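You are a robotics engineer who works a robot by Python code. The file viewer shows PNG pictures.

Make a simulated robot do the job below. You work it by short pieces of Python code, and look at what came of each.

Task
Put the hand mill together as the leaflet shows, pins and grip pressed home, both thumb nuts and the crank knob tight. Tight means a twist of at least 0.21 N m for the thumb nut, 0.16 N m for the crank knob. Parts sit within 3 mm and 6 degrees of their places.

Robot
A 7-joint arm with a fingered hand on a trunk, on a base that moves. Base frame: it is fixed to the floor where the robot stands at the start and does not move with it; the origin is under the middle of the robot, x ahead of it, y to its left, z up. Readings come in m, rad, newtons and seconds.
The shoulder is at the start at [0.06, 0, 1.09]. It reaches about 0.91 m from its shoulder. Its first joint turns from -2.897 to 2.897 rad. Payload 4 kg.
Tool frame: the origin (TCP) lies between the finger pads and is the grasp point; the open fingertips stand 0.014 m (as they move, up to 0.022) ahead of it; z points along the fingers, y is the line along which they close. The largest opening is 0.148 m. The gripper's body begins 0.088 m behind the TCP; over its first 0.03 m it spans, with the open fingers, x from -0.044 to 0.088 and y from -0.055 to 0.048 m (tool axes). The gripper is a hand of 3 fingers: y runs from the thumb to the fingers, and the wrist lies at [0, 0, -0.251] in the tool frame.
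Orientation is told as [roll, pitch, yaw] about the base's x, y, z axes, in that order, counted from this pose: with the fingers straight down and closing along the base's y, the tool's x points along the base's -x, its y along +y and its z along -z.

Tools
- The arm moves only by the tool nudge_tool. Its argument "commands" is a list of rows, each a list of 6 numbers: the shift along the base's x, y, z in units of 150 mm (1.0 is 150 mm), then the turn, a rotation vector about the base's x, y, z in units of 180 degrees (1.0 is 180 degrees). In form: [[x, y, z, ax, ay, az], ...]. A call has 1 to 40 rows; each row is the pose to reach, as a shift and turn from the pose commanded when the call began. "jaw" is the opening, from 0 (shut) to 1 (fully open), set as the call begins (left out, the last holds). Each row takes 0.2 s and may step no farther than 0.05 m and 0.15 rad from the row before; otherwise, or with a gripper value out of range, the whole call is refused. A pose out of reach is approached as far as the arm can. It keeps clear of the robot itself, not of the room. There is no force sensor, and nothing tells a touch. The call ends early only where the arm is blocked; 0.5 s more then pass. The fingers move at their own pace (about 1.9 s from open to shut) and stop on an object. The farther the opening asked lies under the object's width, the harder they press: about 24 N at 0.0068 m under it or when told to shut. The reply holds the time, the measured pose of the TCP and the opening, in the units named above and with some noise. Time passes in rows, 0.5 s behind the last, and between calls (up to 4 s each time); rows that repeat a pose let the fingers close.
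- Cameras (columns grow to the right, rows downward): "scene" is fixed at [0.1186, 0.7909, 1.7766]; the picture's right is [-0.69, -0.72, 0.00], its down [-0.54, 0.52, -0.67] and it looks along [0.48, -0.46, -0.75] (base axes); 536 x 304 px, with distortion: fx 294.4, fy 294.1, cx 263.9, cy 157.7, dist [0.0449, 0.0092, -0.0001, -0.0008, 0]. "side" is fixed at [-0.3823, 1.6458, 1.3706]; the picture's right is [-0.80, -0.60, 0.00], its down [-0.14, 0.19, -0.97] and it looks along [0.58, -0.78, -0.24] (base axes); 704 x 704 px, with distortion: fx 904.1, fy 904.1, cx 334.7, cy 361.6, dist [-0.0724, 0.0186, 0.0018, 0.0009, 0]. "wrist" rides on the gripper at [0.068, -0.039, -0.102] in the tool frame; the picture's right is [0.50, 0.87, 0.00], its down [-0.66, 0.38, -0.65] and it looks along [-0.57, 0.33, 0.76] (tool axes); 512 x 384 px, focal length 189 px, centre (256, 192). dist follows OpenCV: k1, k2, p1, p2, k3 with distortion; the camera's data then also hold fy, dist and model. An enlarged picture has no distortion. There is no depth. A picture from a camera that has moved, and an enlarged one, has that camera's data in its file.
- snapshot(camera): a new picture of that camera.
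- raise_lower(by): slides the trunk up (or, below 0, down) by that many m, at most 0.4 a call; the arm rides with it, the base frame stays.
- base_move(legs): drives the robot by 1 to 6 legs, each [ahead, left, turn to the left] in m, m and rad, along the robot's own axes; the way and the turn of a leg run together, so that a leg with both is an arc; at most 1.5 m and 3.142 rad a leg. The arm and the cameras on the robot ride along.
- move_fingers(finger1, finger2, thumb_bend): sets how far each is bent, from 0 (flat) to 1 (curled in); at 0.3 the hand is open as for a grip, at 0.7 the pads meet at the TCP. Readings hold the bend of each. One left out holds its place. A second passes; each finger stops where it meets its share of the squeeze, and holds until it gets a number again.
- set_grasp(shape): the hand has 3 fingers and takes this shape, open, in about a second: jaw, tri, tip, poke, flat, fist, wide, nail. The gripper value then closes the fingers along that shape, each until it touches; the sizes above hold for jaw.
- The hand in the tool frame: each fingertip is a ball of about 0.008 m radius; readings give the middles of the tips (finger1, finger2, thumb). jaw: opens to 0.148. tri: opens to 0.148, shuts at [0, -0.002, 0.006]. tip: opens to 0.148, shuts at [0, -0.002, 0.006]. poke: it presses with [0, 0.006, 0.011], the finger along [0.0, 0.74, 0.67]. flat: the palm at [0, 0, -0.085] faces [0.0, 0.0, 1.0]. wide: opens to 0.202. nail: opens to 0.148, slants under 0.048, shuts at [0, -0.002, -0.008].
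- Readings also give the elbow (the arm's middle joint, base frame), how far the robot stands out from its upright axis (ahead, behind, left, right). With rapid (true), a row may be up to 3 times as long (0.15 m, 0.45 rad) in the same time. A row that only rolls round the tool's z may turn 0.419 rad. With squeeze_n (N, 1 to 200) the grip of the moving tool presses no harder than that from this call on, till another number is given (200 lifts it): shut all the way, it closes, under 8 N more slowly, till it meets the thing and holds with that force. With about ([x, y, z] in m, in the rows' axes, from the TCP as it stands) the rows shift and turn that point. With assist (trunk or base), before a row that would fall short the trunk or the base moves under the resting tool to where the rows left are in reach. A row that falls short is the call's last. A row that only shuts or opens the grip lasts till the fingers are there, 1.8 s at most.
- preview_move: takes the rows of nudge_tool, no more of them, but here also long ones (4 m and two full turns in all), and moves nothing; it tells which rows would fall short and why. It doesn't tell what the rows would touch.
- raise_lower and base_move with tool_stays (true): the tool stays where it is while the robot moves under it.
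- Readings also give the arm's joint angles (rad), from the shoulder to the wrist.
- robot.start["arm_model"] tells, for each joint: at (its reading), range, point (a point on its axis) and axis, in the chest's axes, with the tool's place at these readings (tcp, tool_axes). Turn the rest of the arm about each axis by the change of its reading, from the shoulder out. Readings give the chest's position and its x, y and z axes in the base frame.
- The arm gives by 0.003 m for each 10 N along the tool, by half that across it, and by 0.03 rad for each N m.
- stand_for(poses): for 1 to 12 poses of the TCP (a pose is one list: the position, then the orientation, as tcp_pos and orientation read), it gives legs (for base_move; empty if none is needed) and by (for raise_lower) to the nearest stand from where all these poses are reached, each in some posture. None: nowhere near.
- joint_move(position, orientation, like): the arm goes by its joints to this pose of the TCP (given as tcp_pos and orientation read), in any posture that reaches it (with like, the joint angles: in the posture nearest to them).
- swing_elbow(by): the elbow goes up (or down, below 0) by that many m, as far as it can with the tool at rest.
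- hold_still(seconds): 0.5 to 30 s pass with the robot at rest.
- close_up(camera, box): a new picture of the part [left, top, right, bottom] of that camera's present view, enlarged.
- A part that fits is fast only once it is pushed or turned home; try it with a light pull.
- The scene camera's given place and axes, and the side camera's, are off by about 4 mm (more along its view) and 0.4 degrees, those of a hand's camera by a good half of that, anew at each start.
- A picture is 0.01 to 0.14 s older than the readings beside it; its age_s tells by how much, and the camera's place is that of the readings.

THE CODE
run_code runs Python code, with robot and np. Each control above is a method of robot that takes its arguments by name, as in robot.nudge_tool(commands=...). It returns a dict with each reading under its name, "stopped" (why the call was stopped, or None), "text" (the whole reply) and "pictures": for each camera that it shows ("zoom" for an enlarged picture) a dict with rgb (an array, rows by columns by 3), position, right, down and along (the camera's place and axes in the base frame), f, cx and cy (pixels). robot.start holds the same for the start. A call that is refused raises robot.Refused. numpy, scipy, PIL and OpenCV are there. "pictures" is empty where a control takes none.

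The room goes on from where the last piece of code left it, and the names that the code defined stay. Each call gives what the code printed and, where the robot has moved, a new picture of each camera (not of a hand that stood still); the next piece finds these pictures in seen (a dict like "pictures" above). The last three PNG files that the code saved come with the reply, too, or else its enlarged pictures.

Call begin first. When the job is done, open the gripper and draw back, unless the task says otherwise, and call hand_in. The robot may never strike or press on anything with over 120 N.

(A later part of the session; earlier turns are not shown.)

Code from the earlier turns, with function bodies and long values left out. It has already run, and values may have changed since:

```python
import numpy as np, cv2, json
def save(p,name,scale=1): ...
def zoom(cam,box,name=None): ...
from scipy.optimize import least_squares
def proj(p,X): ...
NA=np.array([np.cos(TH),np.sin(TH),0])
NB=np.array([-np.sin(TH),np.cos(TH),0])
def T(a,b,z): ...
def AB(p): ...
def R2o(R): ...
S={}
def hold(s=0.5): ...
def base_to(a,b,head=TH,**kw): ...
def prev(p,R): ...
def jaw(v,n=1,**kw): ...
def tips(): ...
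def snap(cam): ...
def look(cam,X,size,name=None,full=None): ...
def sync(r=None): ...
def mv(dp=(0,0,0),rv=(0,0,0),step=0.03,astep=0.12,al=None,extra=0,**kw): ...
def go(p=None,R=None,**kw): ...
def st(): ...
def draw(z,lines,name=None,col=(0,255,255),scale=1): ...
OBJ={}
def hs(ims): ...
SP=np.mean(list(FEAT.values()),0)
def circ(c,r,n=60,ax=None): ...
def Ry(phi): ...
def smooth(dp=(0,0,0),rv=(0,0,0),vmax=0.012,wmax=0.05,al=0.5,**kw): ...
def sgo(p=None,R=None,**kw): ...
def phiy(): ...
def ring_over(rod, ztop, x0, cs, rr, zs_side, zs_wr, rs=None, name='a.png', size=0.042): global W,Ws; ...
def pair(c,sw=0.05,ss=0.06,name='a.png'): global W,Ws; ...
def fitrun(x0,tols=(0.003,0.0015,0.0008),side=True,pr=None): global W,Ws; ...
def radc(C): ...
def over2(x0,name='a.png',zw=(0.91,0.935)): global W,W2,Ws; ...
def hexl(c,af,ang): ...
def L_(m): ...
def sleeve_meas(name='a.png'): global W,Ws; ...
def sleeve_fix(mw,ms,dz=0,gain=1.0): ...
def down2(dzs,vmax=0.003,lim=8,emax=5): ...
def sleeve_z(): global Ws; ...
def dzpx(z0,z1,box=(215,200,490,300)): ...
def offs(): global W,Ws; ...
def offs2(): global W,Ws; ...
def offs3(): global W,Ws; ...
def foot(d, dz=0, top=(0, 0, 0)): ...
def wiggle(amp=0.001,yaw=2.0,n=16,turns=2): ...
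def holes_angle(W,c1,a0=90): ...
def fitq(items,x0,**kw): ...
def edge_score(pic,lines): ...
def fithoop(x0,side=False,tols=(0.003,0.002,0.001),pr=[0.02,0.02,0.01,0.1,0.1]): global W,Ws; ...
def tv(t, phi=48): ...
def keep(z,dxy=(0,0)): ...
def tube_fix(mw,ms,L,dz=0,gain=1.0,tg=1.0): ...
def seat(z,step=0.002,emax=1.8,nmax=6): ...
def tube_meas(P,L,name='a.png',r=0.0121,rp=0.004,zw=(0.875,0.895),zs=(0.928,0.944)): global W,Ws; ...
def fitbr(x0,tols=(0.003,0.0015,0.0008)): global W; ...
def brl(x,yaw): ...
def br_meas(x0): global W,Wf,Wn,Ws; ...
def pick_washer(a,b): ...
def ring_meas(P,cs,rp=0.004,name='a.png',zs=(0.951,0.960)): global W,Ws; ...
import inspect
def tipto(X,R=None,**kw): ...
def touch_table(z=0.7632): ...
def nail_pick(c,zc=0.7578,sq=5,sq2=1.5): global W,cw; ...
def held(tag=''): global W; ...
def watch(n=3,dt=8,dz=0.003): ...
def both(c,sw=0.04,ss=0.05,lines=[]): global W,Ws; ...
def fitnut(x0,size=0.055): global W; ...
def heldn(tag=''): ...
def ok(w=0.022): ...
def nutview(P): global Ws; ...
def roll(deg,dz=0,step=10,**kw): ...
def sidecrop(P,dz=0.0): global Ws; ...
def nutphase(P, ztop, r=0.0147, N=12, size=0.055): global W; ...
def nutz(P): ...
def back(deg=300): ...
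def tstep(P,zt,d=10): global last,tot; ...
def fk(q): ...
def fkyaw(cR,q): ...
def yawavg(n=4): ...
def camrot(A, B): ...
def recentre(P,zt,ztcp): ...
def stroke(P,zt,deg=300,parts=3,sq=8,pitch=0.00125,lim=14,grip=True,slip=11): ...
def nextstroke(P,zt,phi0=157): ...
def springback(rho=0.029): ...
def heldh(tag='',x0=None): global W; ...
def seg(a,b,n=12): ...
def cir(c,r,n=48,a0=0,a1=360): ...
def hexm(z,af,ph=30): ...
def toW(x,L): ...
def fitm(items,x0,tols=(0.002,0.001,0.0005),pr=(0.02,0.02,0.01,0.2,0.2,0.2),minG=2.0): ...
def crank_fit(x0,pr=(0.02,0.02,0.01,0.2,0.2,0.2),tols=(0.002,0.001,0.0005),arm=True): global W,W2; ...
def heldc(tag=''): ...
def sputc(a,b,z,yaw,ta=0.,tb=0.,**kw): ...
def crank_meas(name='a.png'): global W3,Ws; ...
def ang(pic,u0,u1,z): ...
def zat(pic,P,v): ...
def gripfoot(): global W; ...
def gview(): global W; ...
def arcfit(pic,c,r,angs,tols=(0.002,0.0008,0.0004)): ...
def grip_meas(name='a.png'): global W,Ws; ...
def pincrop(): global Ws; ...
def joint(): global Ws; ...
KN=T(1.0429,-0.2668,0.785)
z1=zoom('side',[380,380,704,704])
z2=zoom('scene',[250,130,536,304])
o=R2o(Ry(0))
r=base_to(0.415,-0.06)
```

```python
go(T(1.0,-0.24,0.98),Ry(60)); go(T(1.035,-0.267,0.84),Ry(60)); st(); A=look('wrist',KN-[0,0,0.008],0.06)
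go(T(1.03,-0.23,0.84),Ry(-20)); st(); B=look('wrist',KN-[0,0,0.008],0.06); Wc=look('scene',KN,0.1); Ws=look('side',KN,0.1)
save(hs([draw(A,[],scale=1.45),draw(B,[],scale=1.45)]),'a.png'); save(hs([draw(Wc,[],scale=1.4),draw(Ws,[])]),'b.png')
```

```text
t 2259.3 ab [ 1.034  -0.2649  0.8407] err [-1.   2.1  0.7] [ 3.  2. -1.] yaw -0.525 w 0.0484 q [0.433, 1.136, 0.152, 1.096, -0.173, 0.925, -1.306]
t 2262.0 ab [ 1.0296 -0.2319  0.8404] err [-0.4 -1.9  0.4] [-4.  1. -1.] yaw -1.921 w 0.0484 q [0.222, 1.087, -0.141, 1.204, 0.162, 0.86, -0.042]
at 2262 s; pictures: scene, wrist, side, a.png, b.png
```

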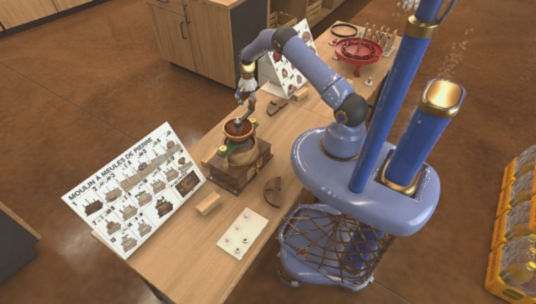

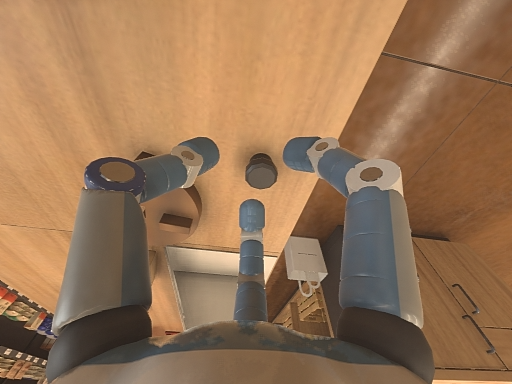

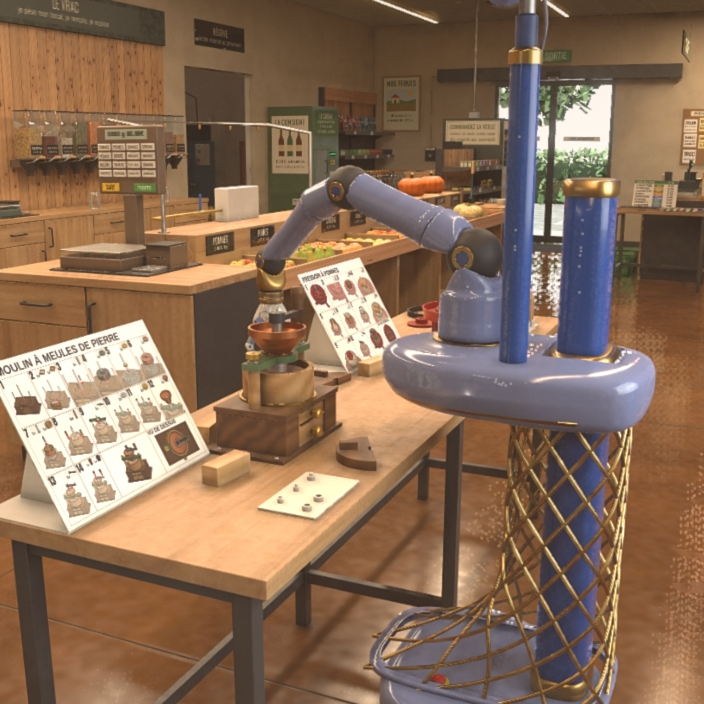

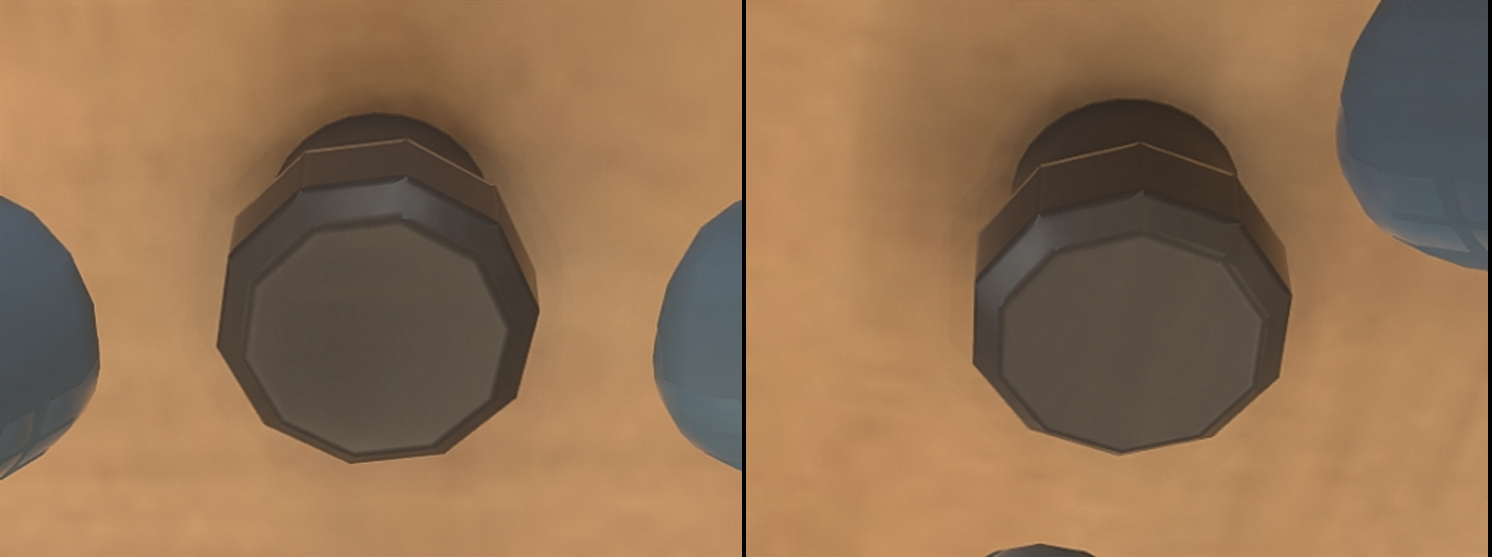

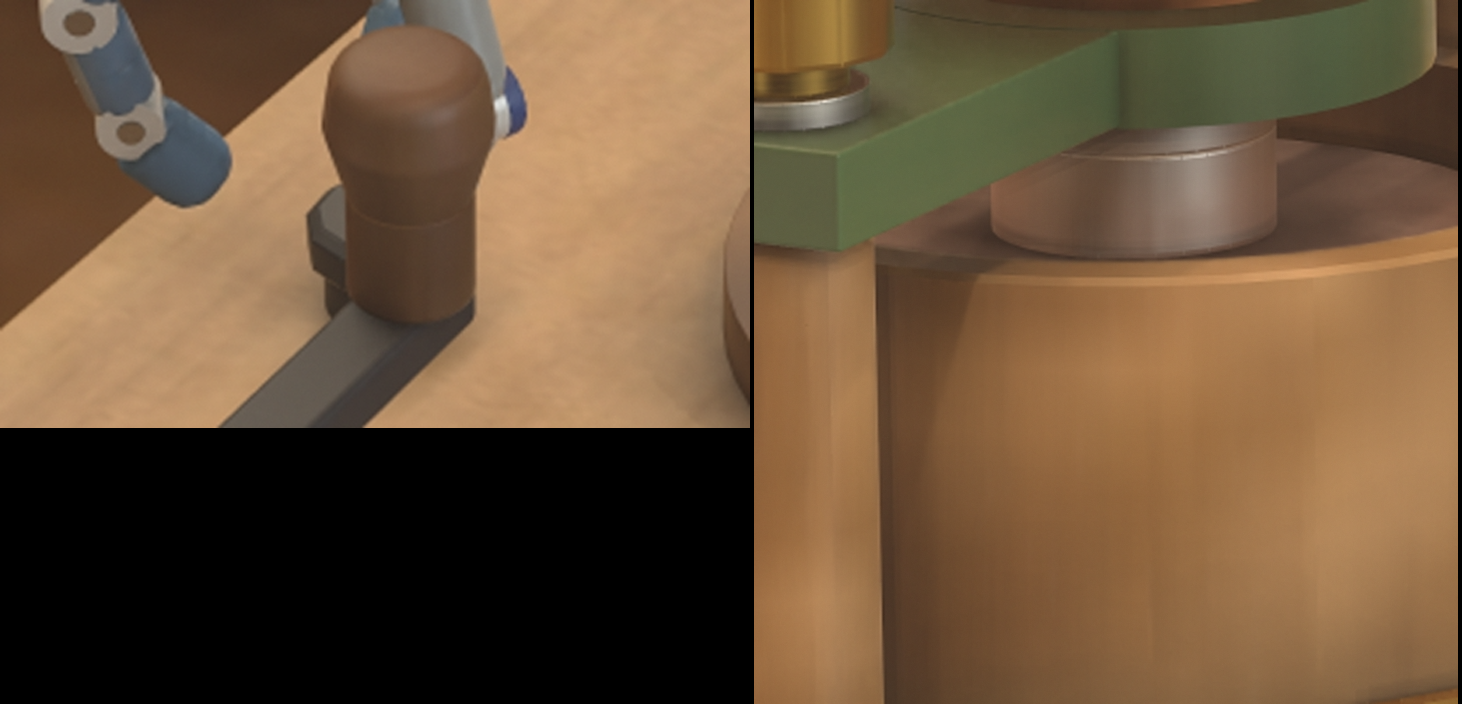

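```python
save(A,'a.png'); save(B,'b.png')
```

```text
at 2262 s; pictures: a.png, b.png
```

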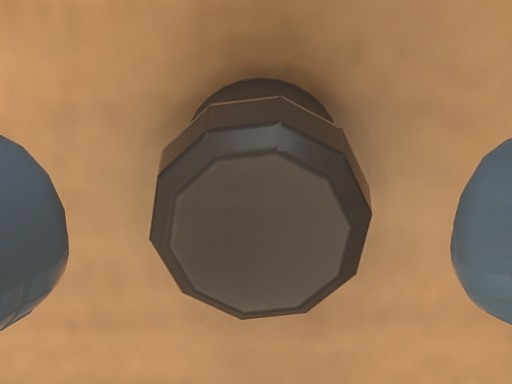

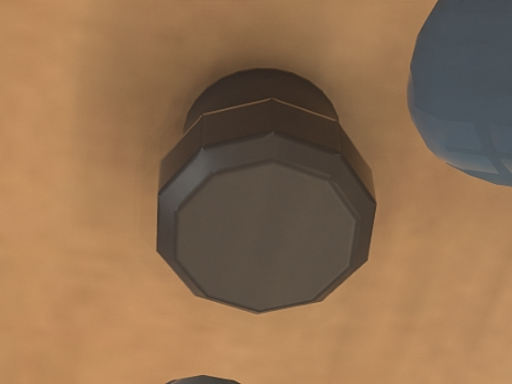

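```python
obsK=[(A,'t',[(157,176),(210,129),(280,122),(342,153),(372,213),(357,273),(307,313),(244,319),(184,293),(149,238)]),
(A,'b',[(212,103),(281,96),(341,128),(163,147)]),
(A,'f',[(176,195),(217,158),(275,151),(325,177),(350,225)]),
(B,'t',[(157,192),(203,147),(272,132),(340,152),(376,203),(368,261),(322,301),(259,314),(196,295),(157,250)]),
(B,'b',[(203,114),(271,99),(338,121),(161,160)]),
(B,'f',[(176,210),(214,173),(272,162),(327,180),(358,220)])]
def poly(c,r,ph,z,N=10):
    t=np.radians(ph+np.arange(N+1)*360/N); return np.r_[c[:2],z]+r*(np.cos(t)[:,None]*NA+np.sin(t)[:,None]*NB)
def fk(x):
    c=T(x[0],x[1],0); out=[]
    for p,k,uv in obsK:
        r,z={'t':(x[2],x[4]),'b':(x[2],x[5]),'f':(x[7],x[6])}[k]
        U_=proj(p,poly(c,r,x[3]*1000,z)[:10])
        for u in uv:
            d=U_-u; out+=list(d[np.argmin(np.linalg.norm(d,axis=1))])
    return np.array(out)
best=None
for ph in range(0,36,6):
    s=least_squares(fk,[1.0429,-0.2668,0.017,ph/1000,0.786,0.777,0.79,0.014],x_scale=1e-3,loss='soft_l1')
    if best is None or s.cost<best.cost: best=s
xk=best.x; print(xk.round(4),np.sqrt((best.fun**2).mean()))
c=T(xk[0],xk[1],0); LK=[poly(c,xk[2],xk[3]*1e3,xk[4]),poly(c,xk[2],xk[3]*1e3,xk[5]),poly(c,xk[7],xk[3]*1e3,xk[6]),circ(np.r_[c[:2],0.7606],0.0125)]
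save(hs([draw(A,LK),draw(B,LK)]),'a.png')
Ws=look('side',np.r_[c[:2],0.775],0.06); Sc=look('scene',np.r_[c[:2],0.775],0.08); save(hs([draw(Ws,[]),draw(Sc,[])]),'b.png')
st()
```

```text
[ 1.044  -0.2663  0.0169  0.0246  0.786   0.7773  0.7889  0.0138] 2.3161141780098244
t 2262.0 ab [ 1.0296 -0.2319  0.8404] err [-0.4 -1.9  0.4] [-4.  1. -1.] yaw -1.921 w 0.0484 q [0.222, 1.087, -0.141, 1.204, 0.162, 0.86, -0.042]
at 2262 s; pictures: a.png, b.png
```

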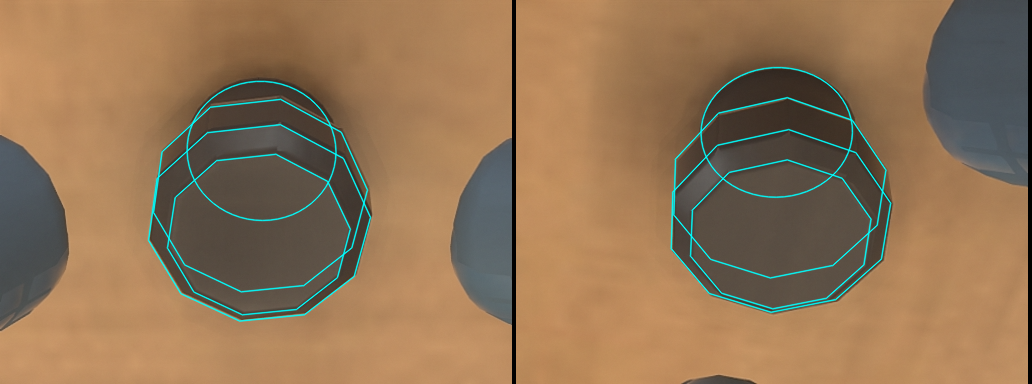

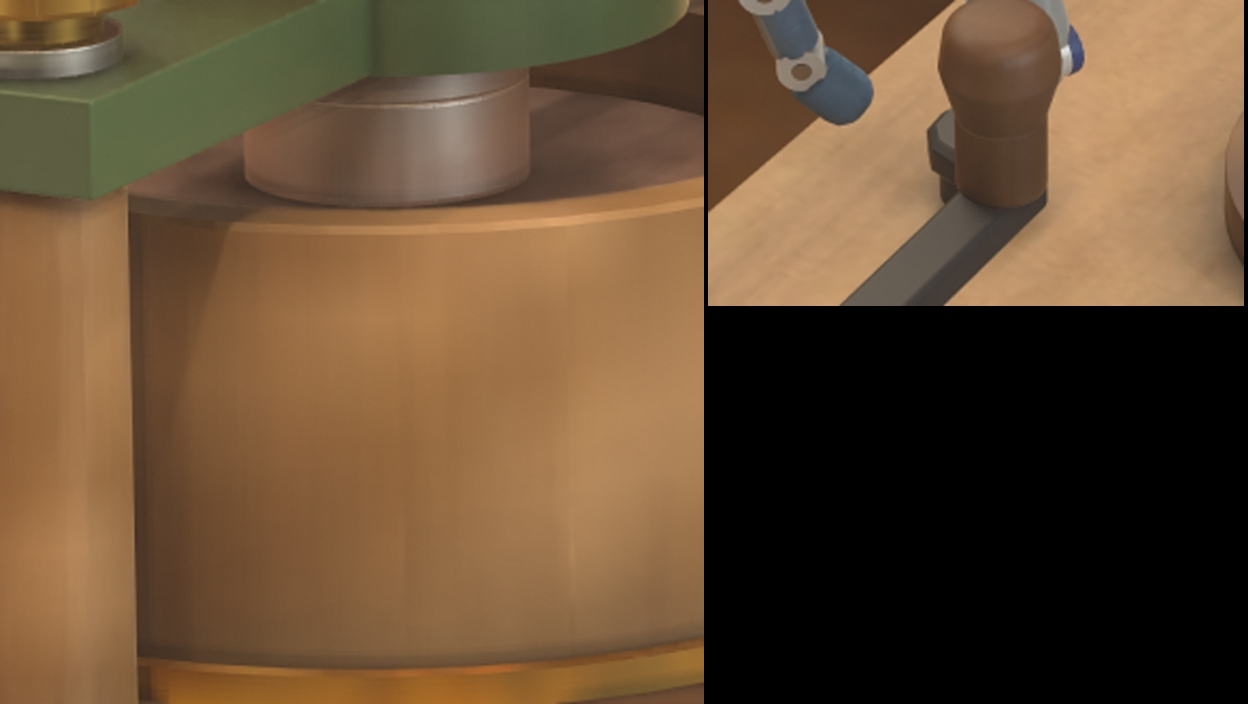

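```python
KN=T(xk[0],xk[1],0.7889)
W=snap('wrist'); Sc=look('scene',KN,0.35)
save(draw(W,[circ(np.r_[KN[:2],0.7606],0.045)],scale=2),'a.png'); save(Sc,'b.png',2)
print(prev(T(1.044,-0.2663,0.786),Ry(42.6))); print(prev(T(1.044,-0.2663,0.786),Ry(6.6)))
print(S['chest position'], AB(np.array(S['chest position'])))
```

```text
every row is in reach
fingertips at the last pose, as now bent (base frame): [[1.064, -0.009, 0.78], [1.109, -0.04, 0.78], [1.059, -0.064, 0.78]]
every row is in reach
fingertips at the last pose, as now bent (base frame): [[1.083, -0.007, 0.78], [1.101, -0.058, 0.78], [1.047, -0.048, 0.78]]
[0.416, 0.0296, 1.1502] [ 0.4127 -0.0598  1.1502]
at 2262 s; pictures: scene, wrist, side, a.png, b.png
```

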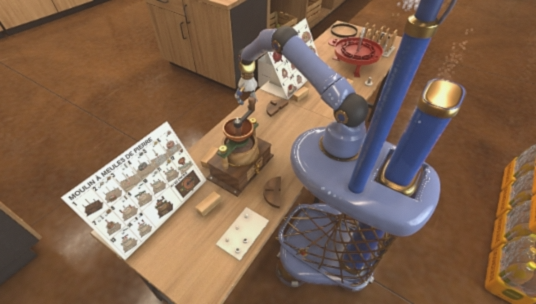

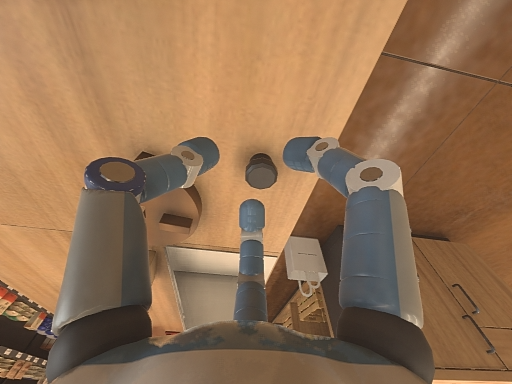

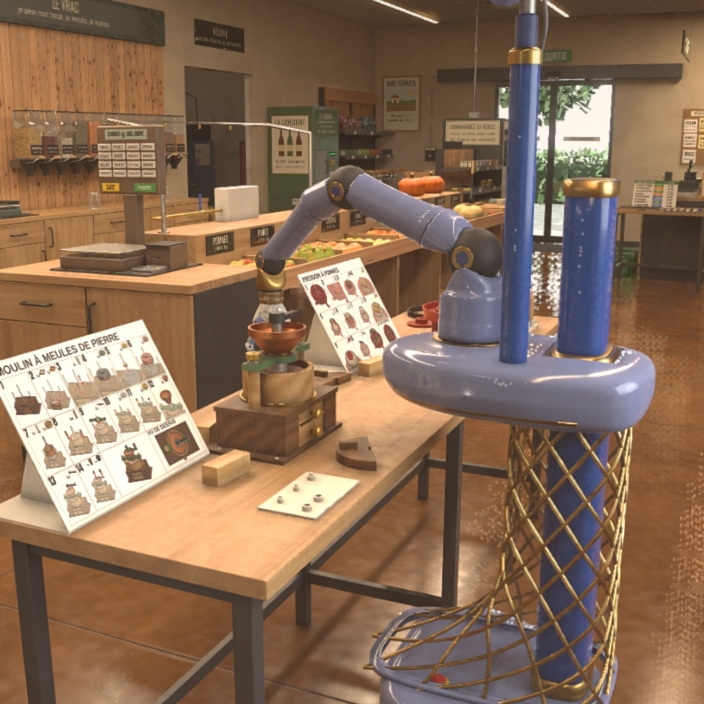

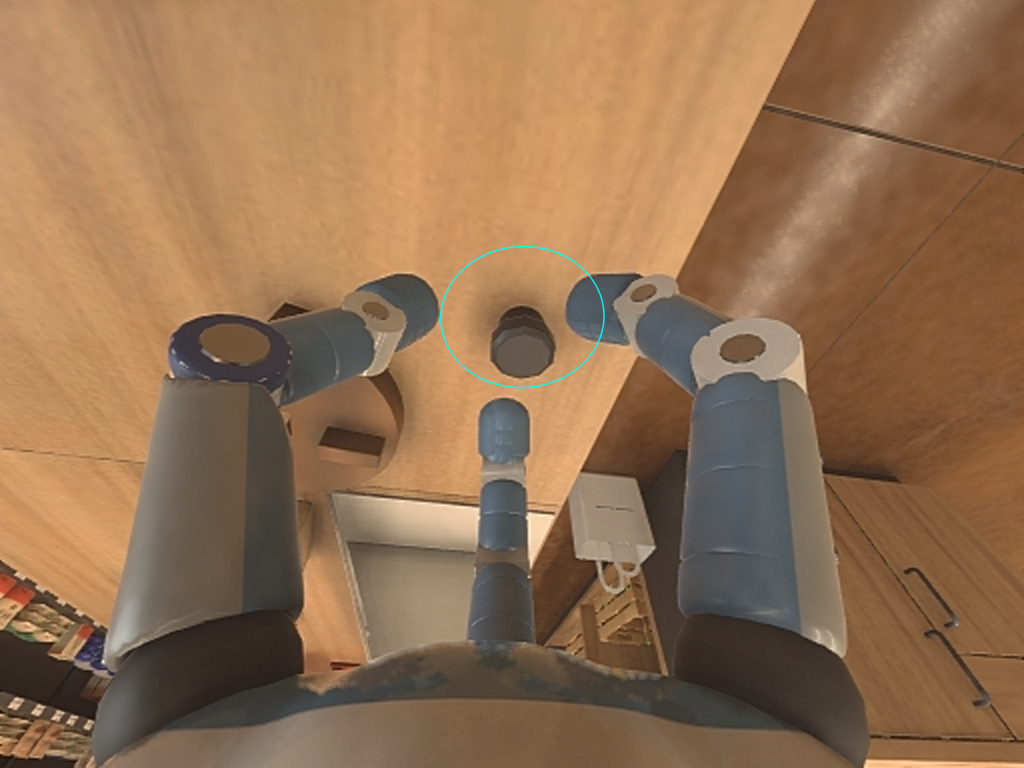

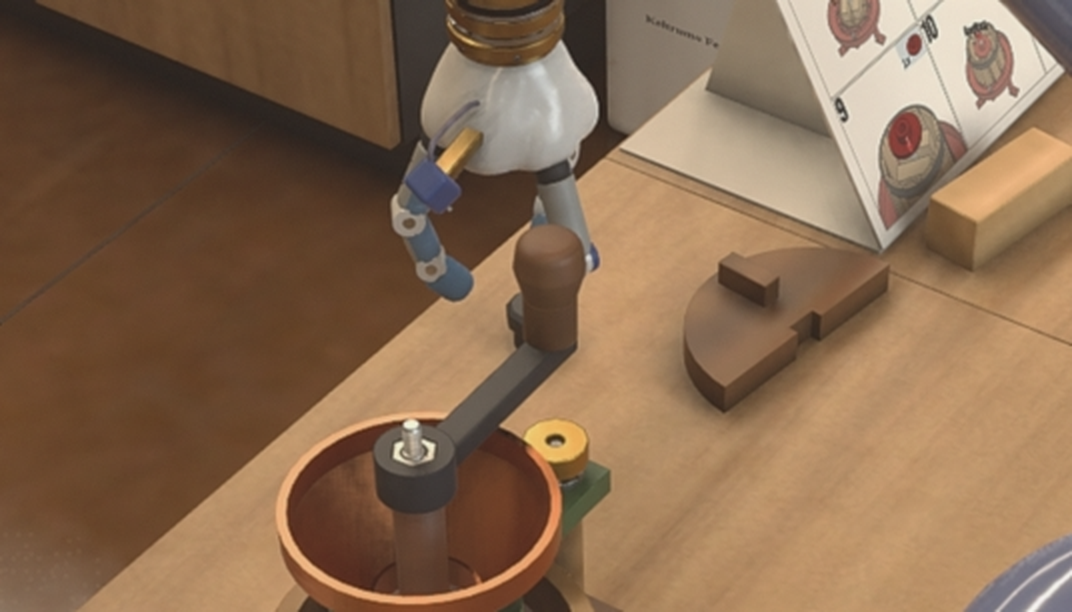

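```python
from scipy.ndimage import gaussian_filter1d as gf
def decafit(W,c,z,R=0.0169,ph=None,tol=0.0015,show=True):
    # centre and phase of the knob's band-top outline (10-gon) on height z
    im=np.asarray(W['rgb']).astype(np.float32); g=np.sqrt(sum(cv2.Sobel(cv2.GaussianBlur(im,(0,0),1.5),cv2.CV_32F,*d)**2 for d in((1,0),(0,1))).sum(2)); g=np.minimum(g,np.percentile(g,97))
    def pts(x):
        out=[]
        for r,zz in((R,z),(0.0138,z+0.0029)):
            P=poly(np.r_[x[:2],0],r,x[2],zz); s=np.linspace(0.1,0.9,7)[:,None]; out.append(np.vstack([P[i]*(1-s)+P[i+1]*s for i in range(10)]))
        return np.vstack(out)
    def sc(x):
        uv=proj(W,pts(x)).astype(np.float32); return cv2.remap(g,uv[None,:,0],uv[None,:,1],cv2.INTER_LINEAR).mean()
    best=max(((sc([c[0]+dx,c[1]+dy,p]),c[0]+dx,c[1]+dy,p) for dx in np.arange(-tol,tol+1e-6,0.0003) for dy in np.arange(-tol,tol+1e-6,0.0003) for p in (np.arange(0,36,3.) if ph is None else ph+np.arange(-6,7,3.))))
    from scipy.optimize import minimize
    x0=np.array(best[1:]); s=minimize(lambda u:-sc(x0+u*[1e-4,1e-4,1]),np.zeros(3),method='Nelder-Mead',options=dict(initial_simplex=np.vstack([np.zeros(3),np.eye(3)]),xatol=0.05,fatol=0.01)); x=x0+s.x*[1e-4,1e-4,1]
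    return np.r_[x[:2],z],x[2]%36,round(-s.fun/np.percentile(g,97),2)
def kl(c,ph): return [poly(c,0.0169,ph,c[2]),poly(c,0.0138,ph,c[2]+0.0029),poly(c,0.0169,ph,c[2]-0.0087)]
hold(); sync()
sgo(T(1.044,-0.2663,0.812),Ry(6.6)); hold(); st()
W=look('wrist',KN,0.06); c,ph,q=decafit(W,KN,0.786,tol=0.0025); print(AB(c),ph,q,'tool',AB(W['mp']))
save(draw(W,kl(c,ph),scale=2),'a.png')
```

```text
t 2266.4 ab [ 1.0442 -0.2665  0.8113] err [ 0.2 -0.2 -0.7] [-1.  4. -0.] yaw -1.456 w 0.0484 q [0.33, 1.223, -0.04, 1.0, 0.045, 0.922, -0.483]
[ 1.0447 -0.2667  0.786 ] 24.908903914399275 0.68 tool [ 1.0441 -0.2665  0.8119]
at 2266 s; pictures: scene, wrist, side, a.png
```

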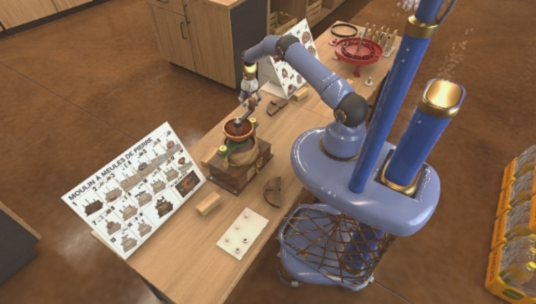

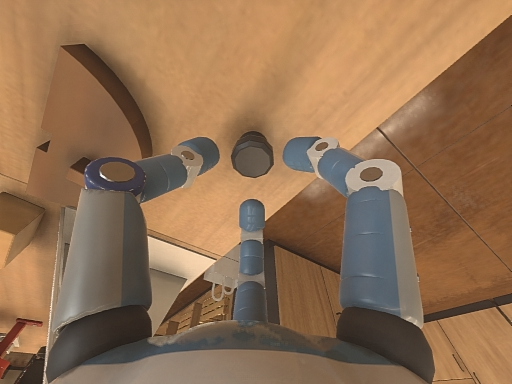

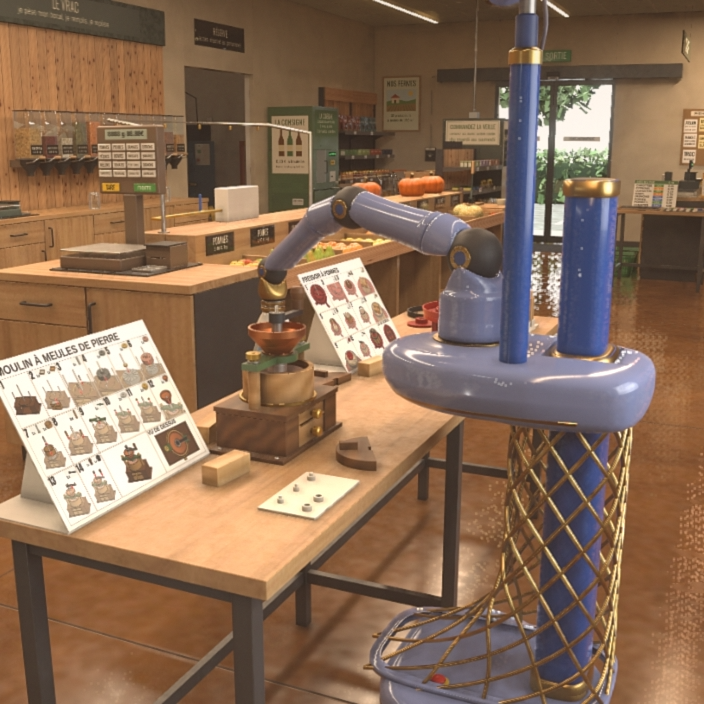

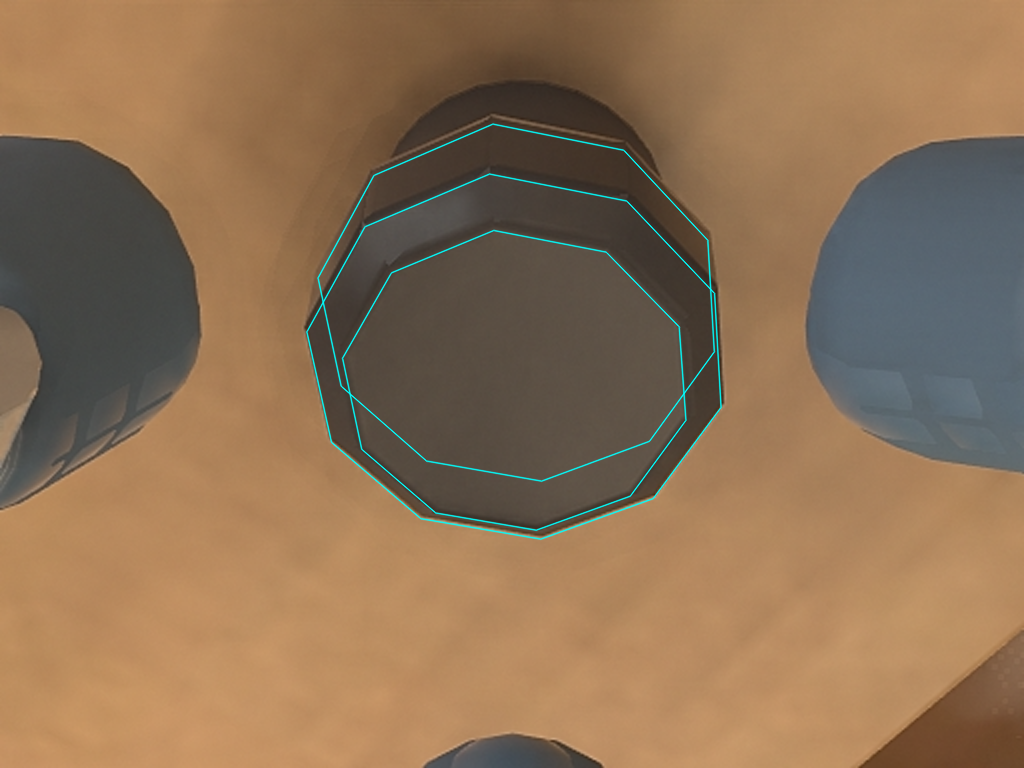

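```python
sgo(T(1.0444,-0.2665,0.7862),Ry(6.6),vmax=0.006,al=0); hold(); st()
W=look('wrist',KN-[0,0,0.005],0.06); c,ph,q=decafit(W,KN,0.7856,tol=0.002); print(AB(c),ph,q,'tool',AB(W['mp']))
save(draw(W,kl(c,ph),scale=2),'a.png'); print(np.array([AB(t) for t in tips()]))
```

```text
t 2268.4 ab [ 1.0444 -0.2656  0.7856] err [ 0.   0.9 -0.6] [-2.  5. -1.] yaw -1.456 w 0.0484 q [0.33, 1.281, -0.04, 0.967, 0.045, 0.897, -0.482]
[ 1.0446 -0.2667  0.7856] 25.22615838931541 0.7 tool [ 1.0445 -0.2657  0.7859]
[[ 0.0294  0.0094  0.0061]
 [-0.0228  0.0213  0.0061]
 [-0.0063 -0.0317  0.0059]]
at 2268 s; pictures: scene, wrist, side, a.png
```

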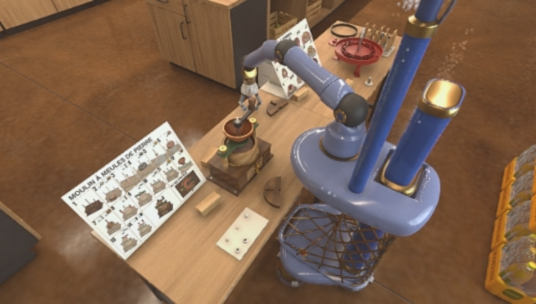

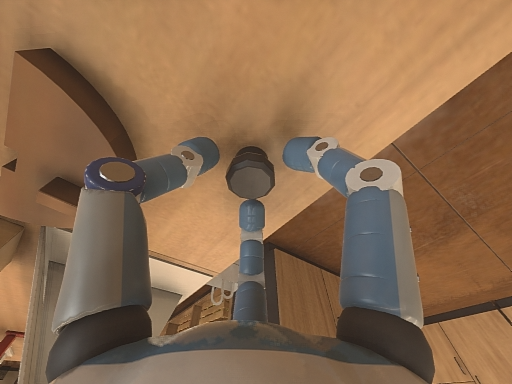

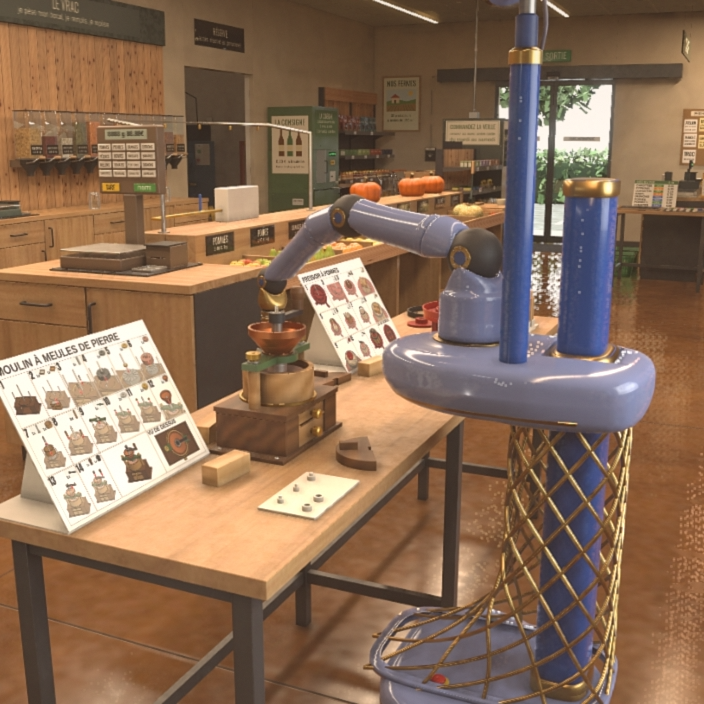

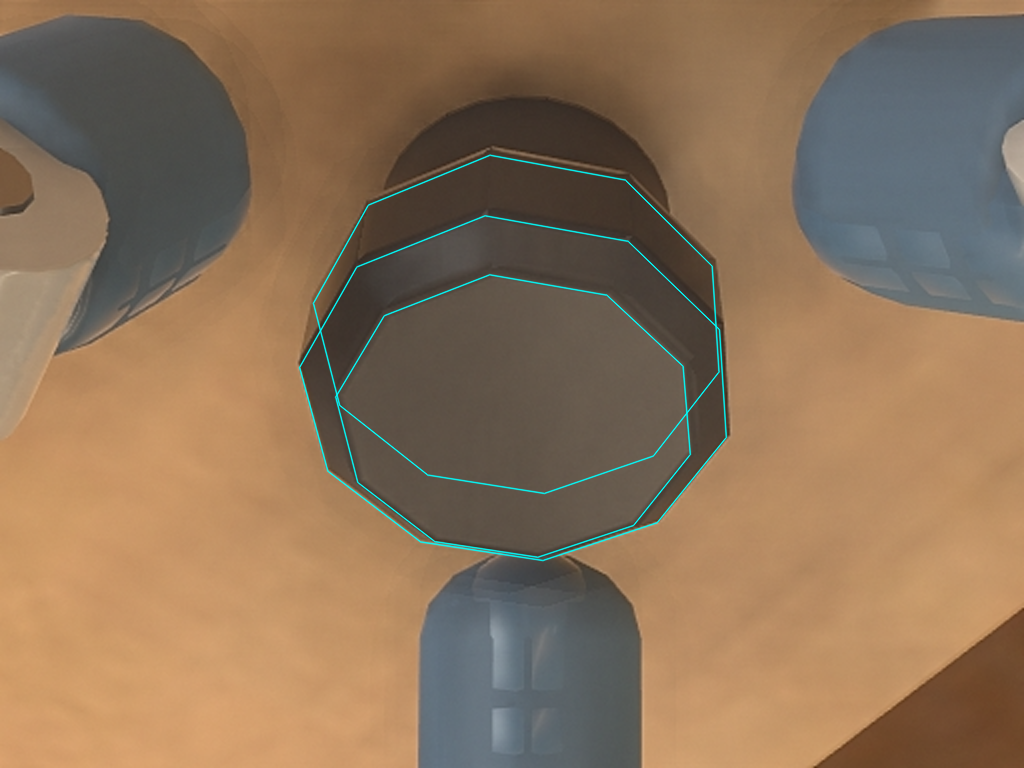

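```python
smooth(T(0.0001,-0.001,0.0004),vmax=0.002,al=0); hold(); st()
jaw(0,squeeze_n=7); hold(1.0); st(); print(tips())
W=look('wrist',KN-[0,0,0.005],0.06); c,ph,q=decafit(W,KN,0.7856,tol=0.002); print(AB(c),ph,q,'tool',AB(W['mp']))
OBJ['p']=W['mR'].T@(np.r_[c[:2],0.7606]-W['mp']); print('foot in tool',OBJ['p']); i0=draw(W,kl(c,ph)); K0=W
smooth([0,0,0.015],vmax=0.005,al=0); hold(1.0); st()
c2=S['mp']+S['mR']@(K0['mR'].T@(c-K0['mp'])); W=look('wrist',c2-[0,0,0.002],0.06); c2=W['mp']+W['mR']@(K0['mR'].T@(c-K0['mp']))
save(hs([i0,draw(W,kl(c2,ph))]),'a.png',1.4)
```

```text
t 2270.0 ab [ 1.0436 -0.2662  0.7867] err [-0.9  1.3  0.1] [-0.  4. -1.] yaw -1.457 w 0.0484 q [0.332, 1.281, -0.038, 0.965, 0.045, 0.899, -0.483]
t 2272.4 ab [ 1.0436 -0.2662  0.7867] err [-0.9  1.3  0.1] [-0.  4. -1.] yaw -1.457 w 0.031 q [0.332, 1.281, -0.04, 0.965, 0.045, 0.899, -0.483]
[[ 0.0205  0.0106  0.0055]
 [-0.0186  0.011   0.0047]
 [ 0.     -0.0225  0.0043]]
[ 1.0444 -0.2661  0.7856] 26.258705635293076 0.56 tool [ 1.0436 -0.2663  0.7867]
foot in tool [0.0001 0.001  0.0261]
t 2274.6 ab [ 1.0438 -0.2669  0.801 ] err [-0.7  0.6 -0.6] [-2.  3. -1.] yaw -1.457 w 0.0313 q [0.332, 1.246, -0.04, 0.988, 0.045, 0.911, -0.483]
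at 2275 s; pictures: scene, wrist, side, a.png
```

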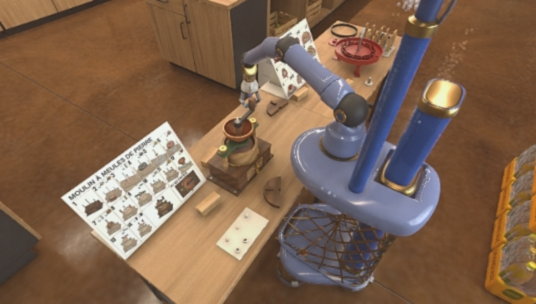

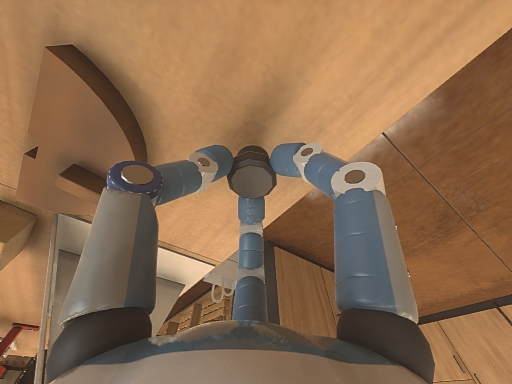

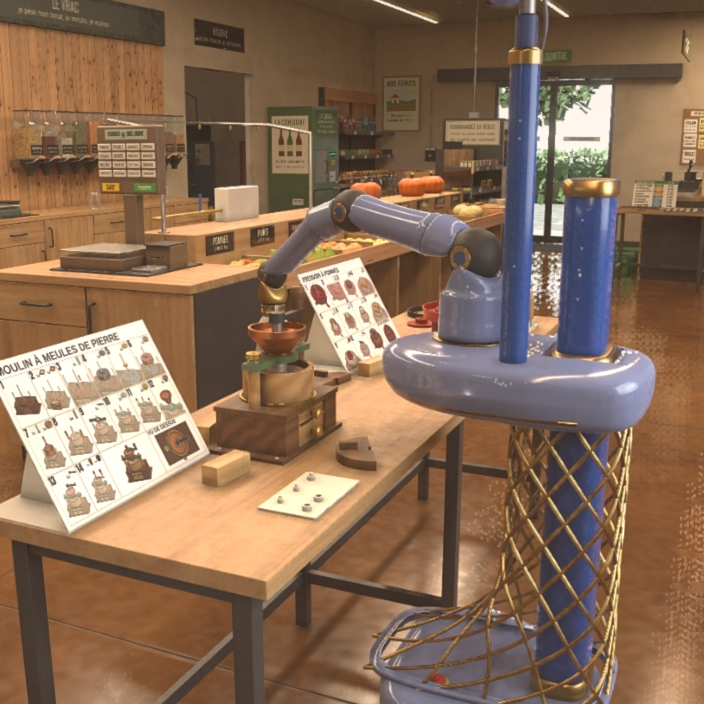

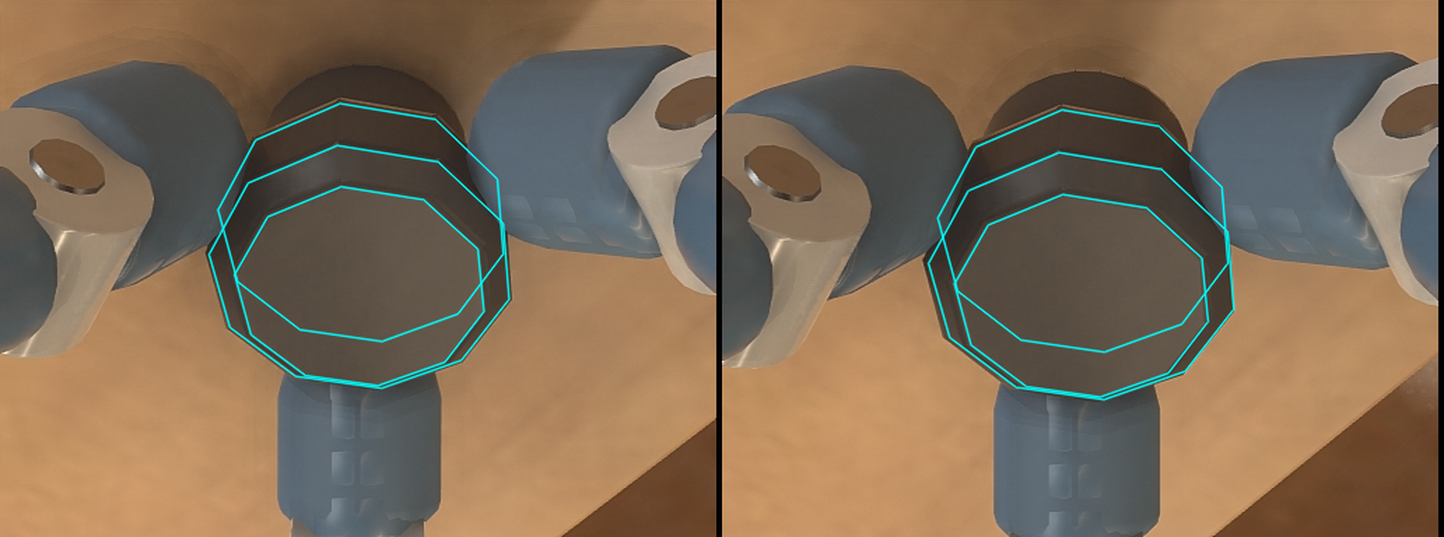

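```python
KT=K0['mR'].T@(c-K0['mp']); KPH=ph-phiy()
def kcheck(name=None):
    global W
    c2=S['mp']+S['mR']@KT; W=look('wrist',c2-[0,0,0.002],0.06); c2=W['mp']+W['mR']@KT
    c3,p3,q3=decafit(W,c2,c2[2],tol=0.0009,ph=(KPH+phiy())%36); print('in hand',((W['mR'].T@(c3-W['mp'])-KT)*1e3).round(2),round((p3-phiy()-KPH+18)%36-18,1),q3,'w',S['grip_width'])
    return draw(W,kl(c2,(KPH+phiy())%36),name)
i0=kcheck(); hold(5); i1=kcheck(); save(hs([i0,i1]),'a.png',1.4)
for z in (1.13,1.055): print(prev(T(0.8416,0.0908,z),Ry(90)))
print(prev(T(0.98,-0.18,1.13),Ry(40))); print(AB(SP), S['elbow'], S['stands out'])
```

```text
in hand [-0.19 -0.17  0.  ] -0.3 0.5 w 0.0313
in hand [-0.3   0.05 -0.  ] -0.4 0.5 w 0.0312
every row is in reach
fingertips at the last pose, as now bent (base frame): [[0.782, 0.276, 1.124], [0.82, 0.283, 1.123], [0.809, 0.247, 1.124]]
every row is in reach
fingertips at the last pose, as now bent (base frame): [[0.782, 0.276, 1.049], [0.82, 0.283, 1.048], [0.809, 0.247, 1.049]]
every row is in reach
fingertips at the last pose, as now bent (base frame): [[0.988, 0.055, 1.124], [1.019, 0.031, 1.123], [0.984, 0.016, 1.124]]
[0.8416 0.0908 0.8557] [0.7996, 0.0027, 1.2223] [0.685, 0.33, 0.324, 0.322]
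at 2280 s; pictures: scene, wrist, side, a.png
```

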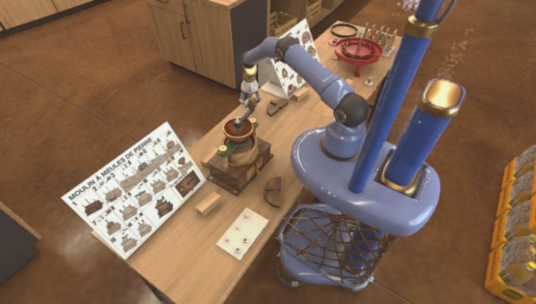

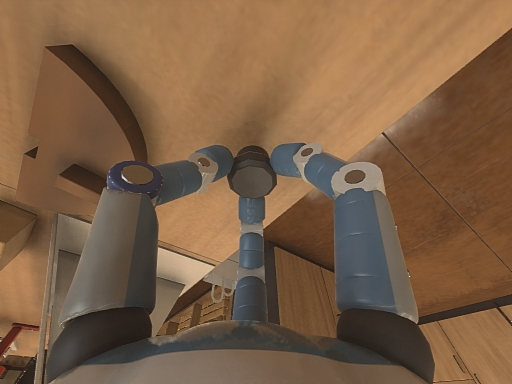

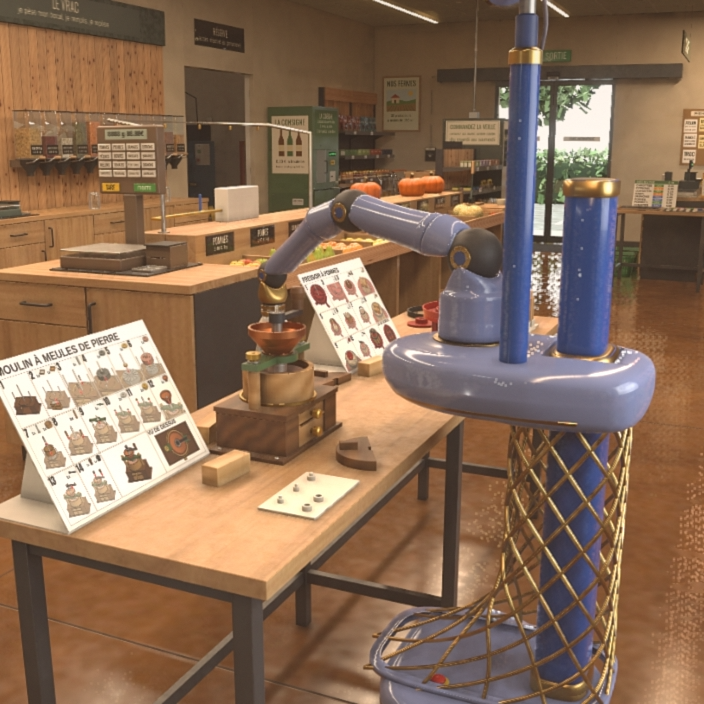

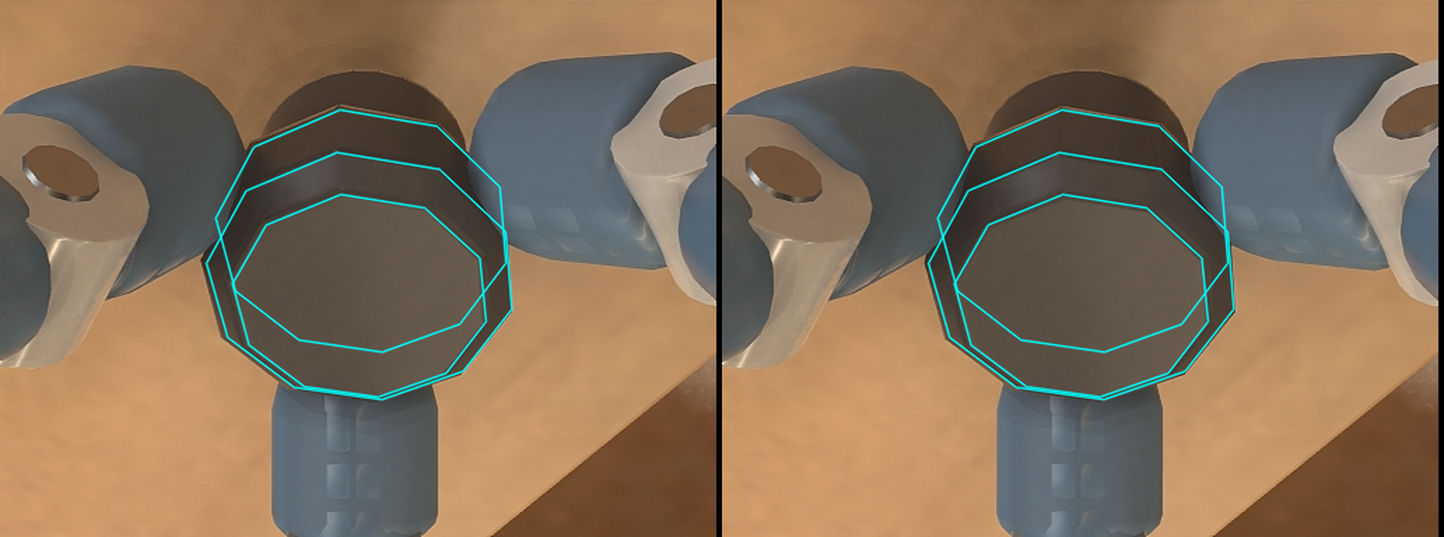

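```python
sgo(T(1.02,-0.24,0.86),Ry(6.6),vmax=0.012); ok(0.028)
sgo(T(0.98,-0.2,1.14),Ry(45),vmax=0.02,wmax=0.05); ok(0.028); st()
sgo(T(0.8416,0.0908,1.135),Ry(90),vmax=0.018,wmax=0.05); ok(0.028); hold(); st()
i0=kcheck(); Ws=look('side',T(0.8416,0.0908,1.085),0.14); save(hs([i0,draw(Ws,[])]),'a.png')
```

```text
t 2287.1 ab [ 0.9794 -0.2003  1.1402] err [-0.6 -0.3  0.2] [-1.  1.  1.] yaw -0.784 w 0.0312 q [0.347, 0.534, 0.12, 1.244, -0.065, 1.368, -1.012]
t 2293.7 ab [0.8417 0.0916 1.1358] err [0.1 0.8 0.8] [-1. -1. -4.] yaw -0.004 w 0.0303 q [0.003, 0.164, 0.435, 1.817, -0.073, 1.178, -1.108]
in hand [-0.43  0.04  0.  ] -0.5 0.27 w 0.0303
at 2294 s; pictures: scene, wrist, side, a.png
```

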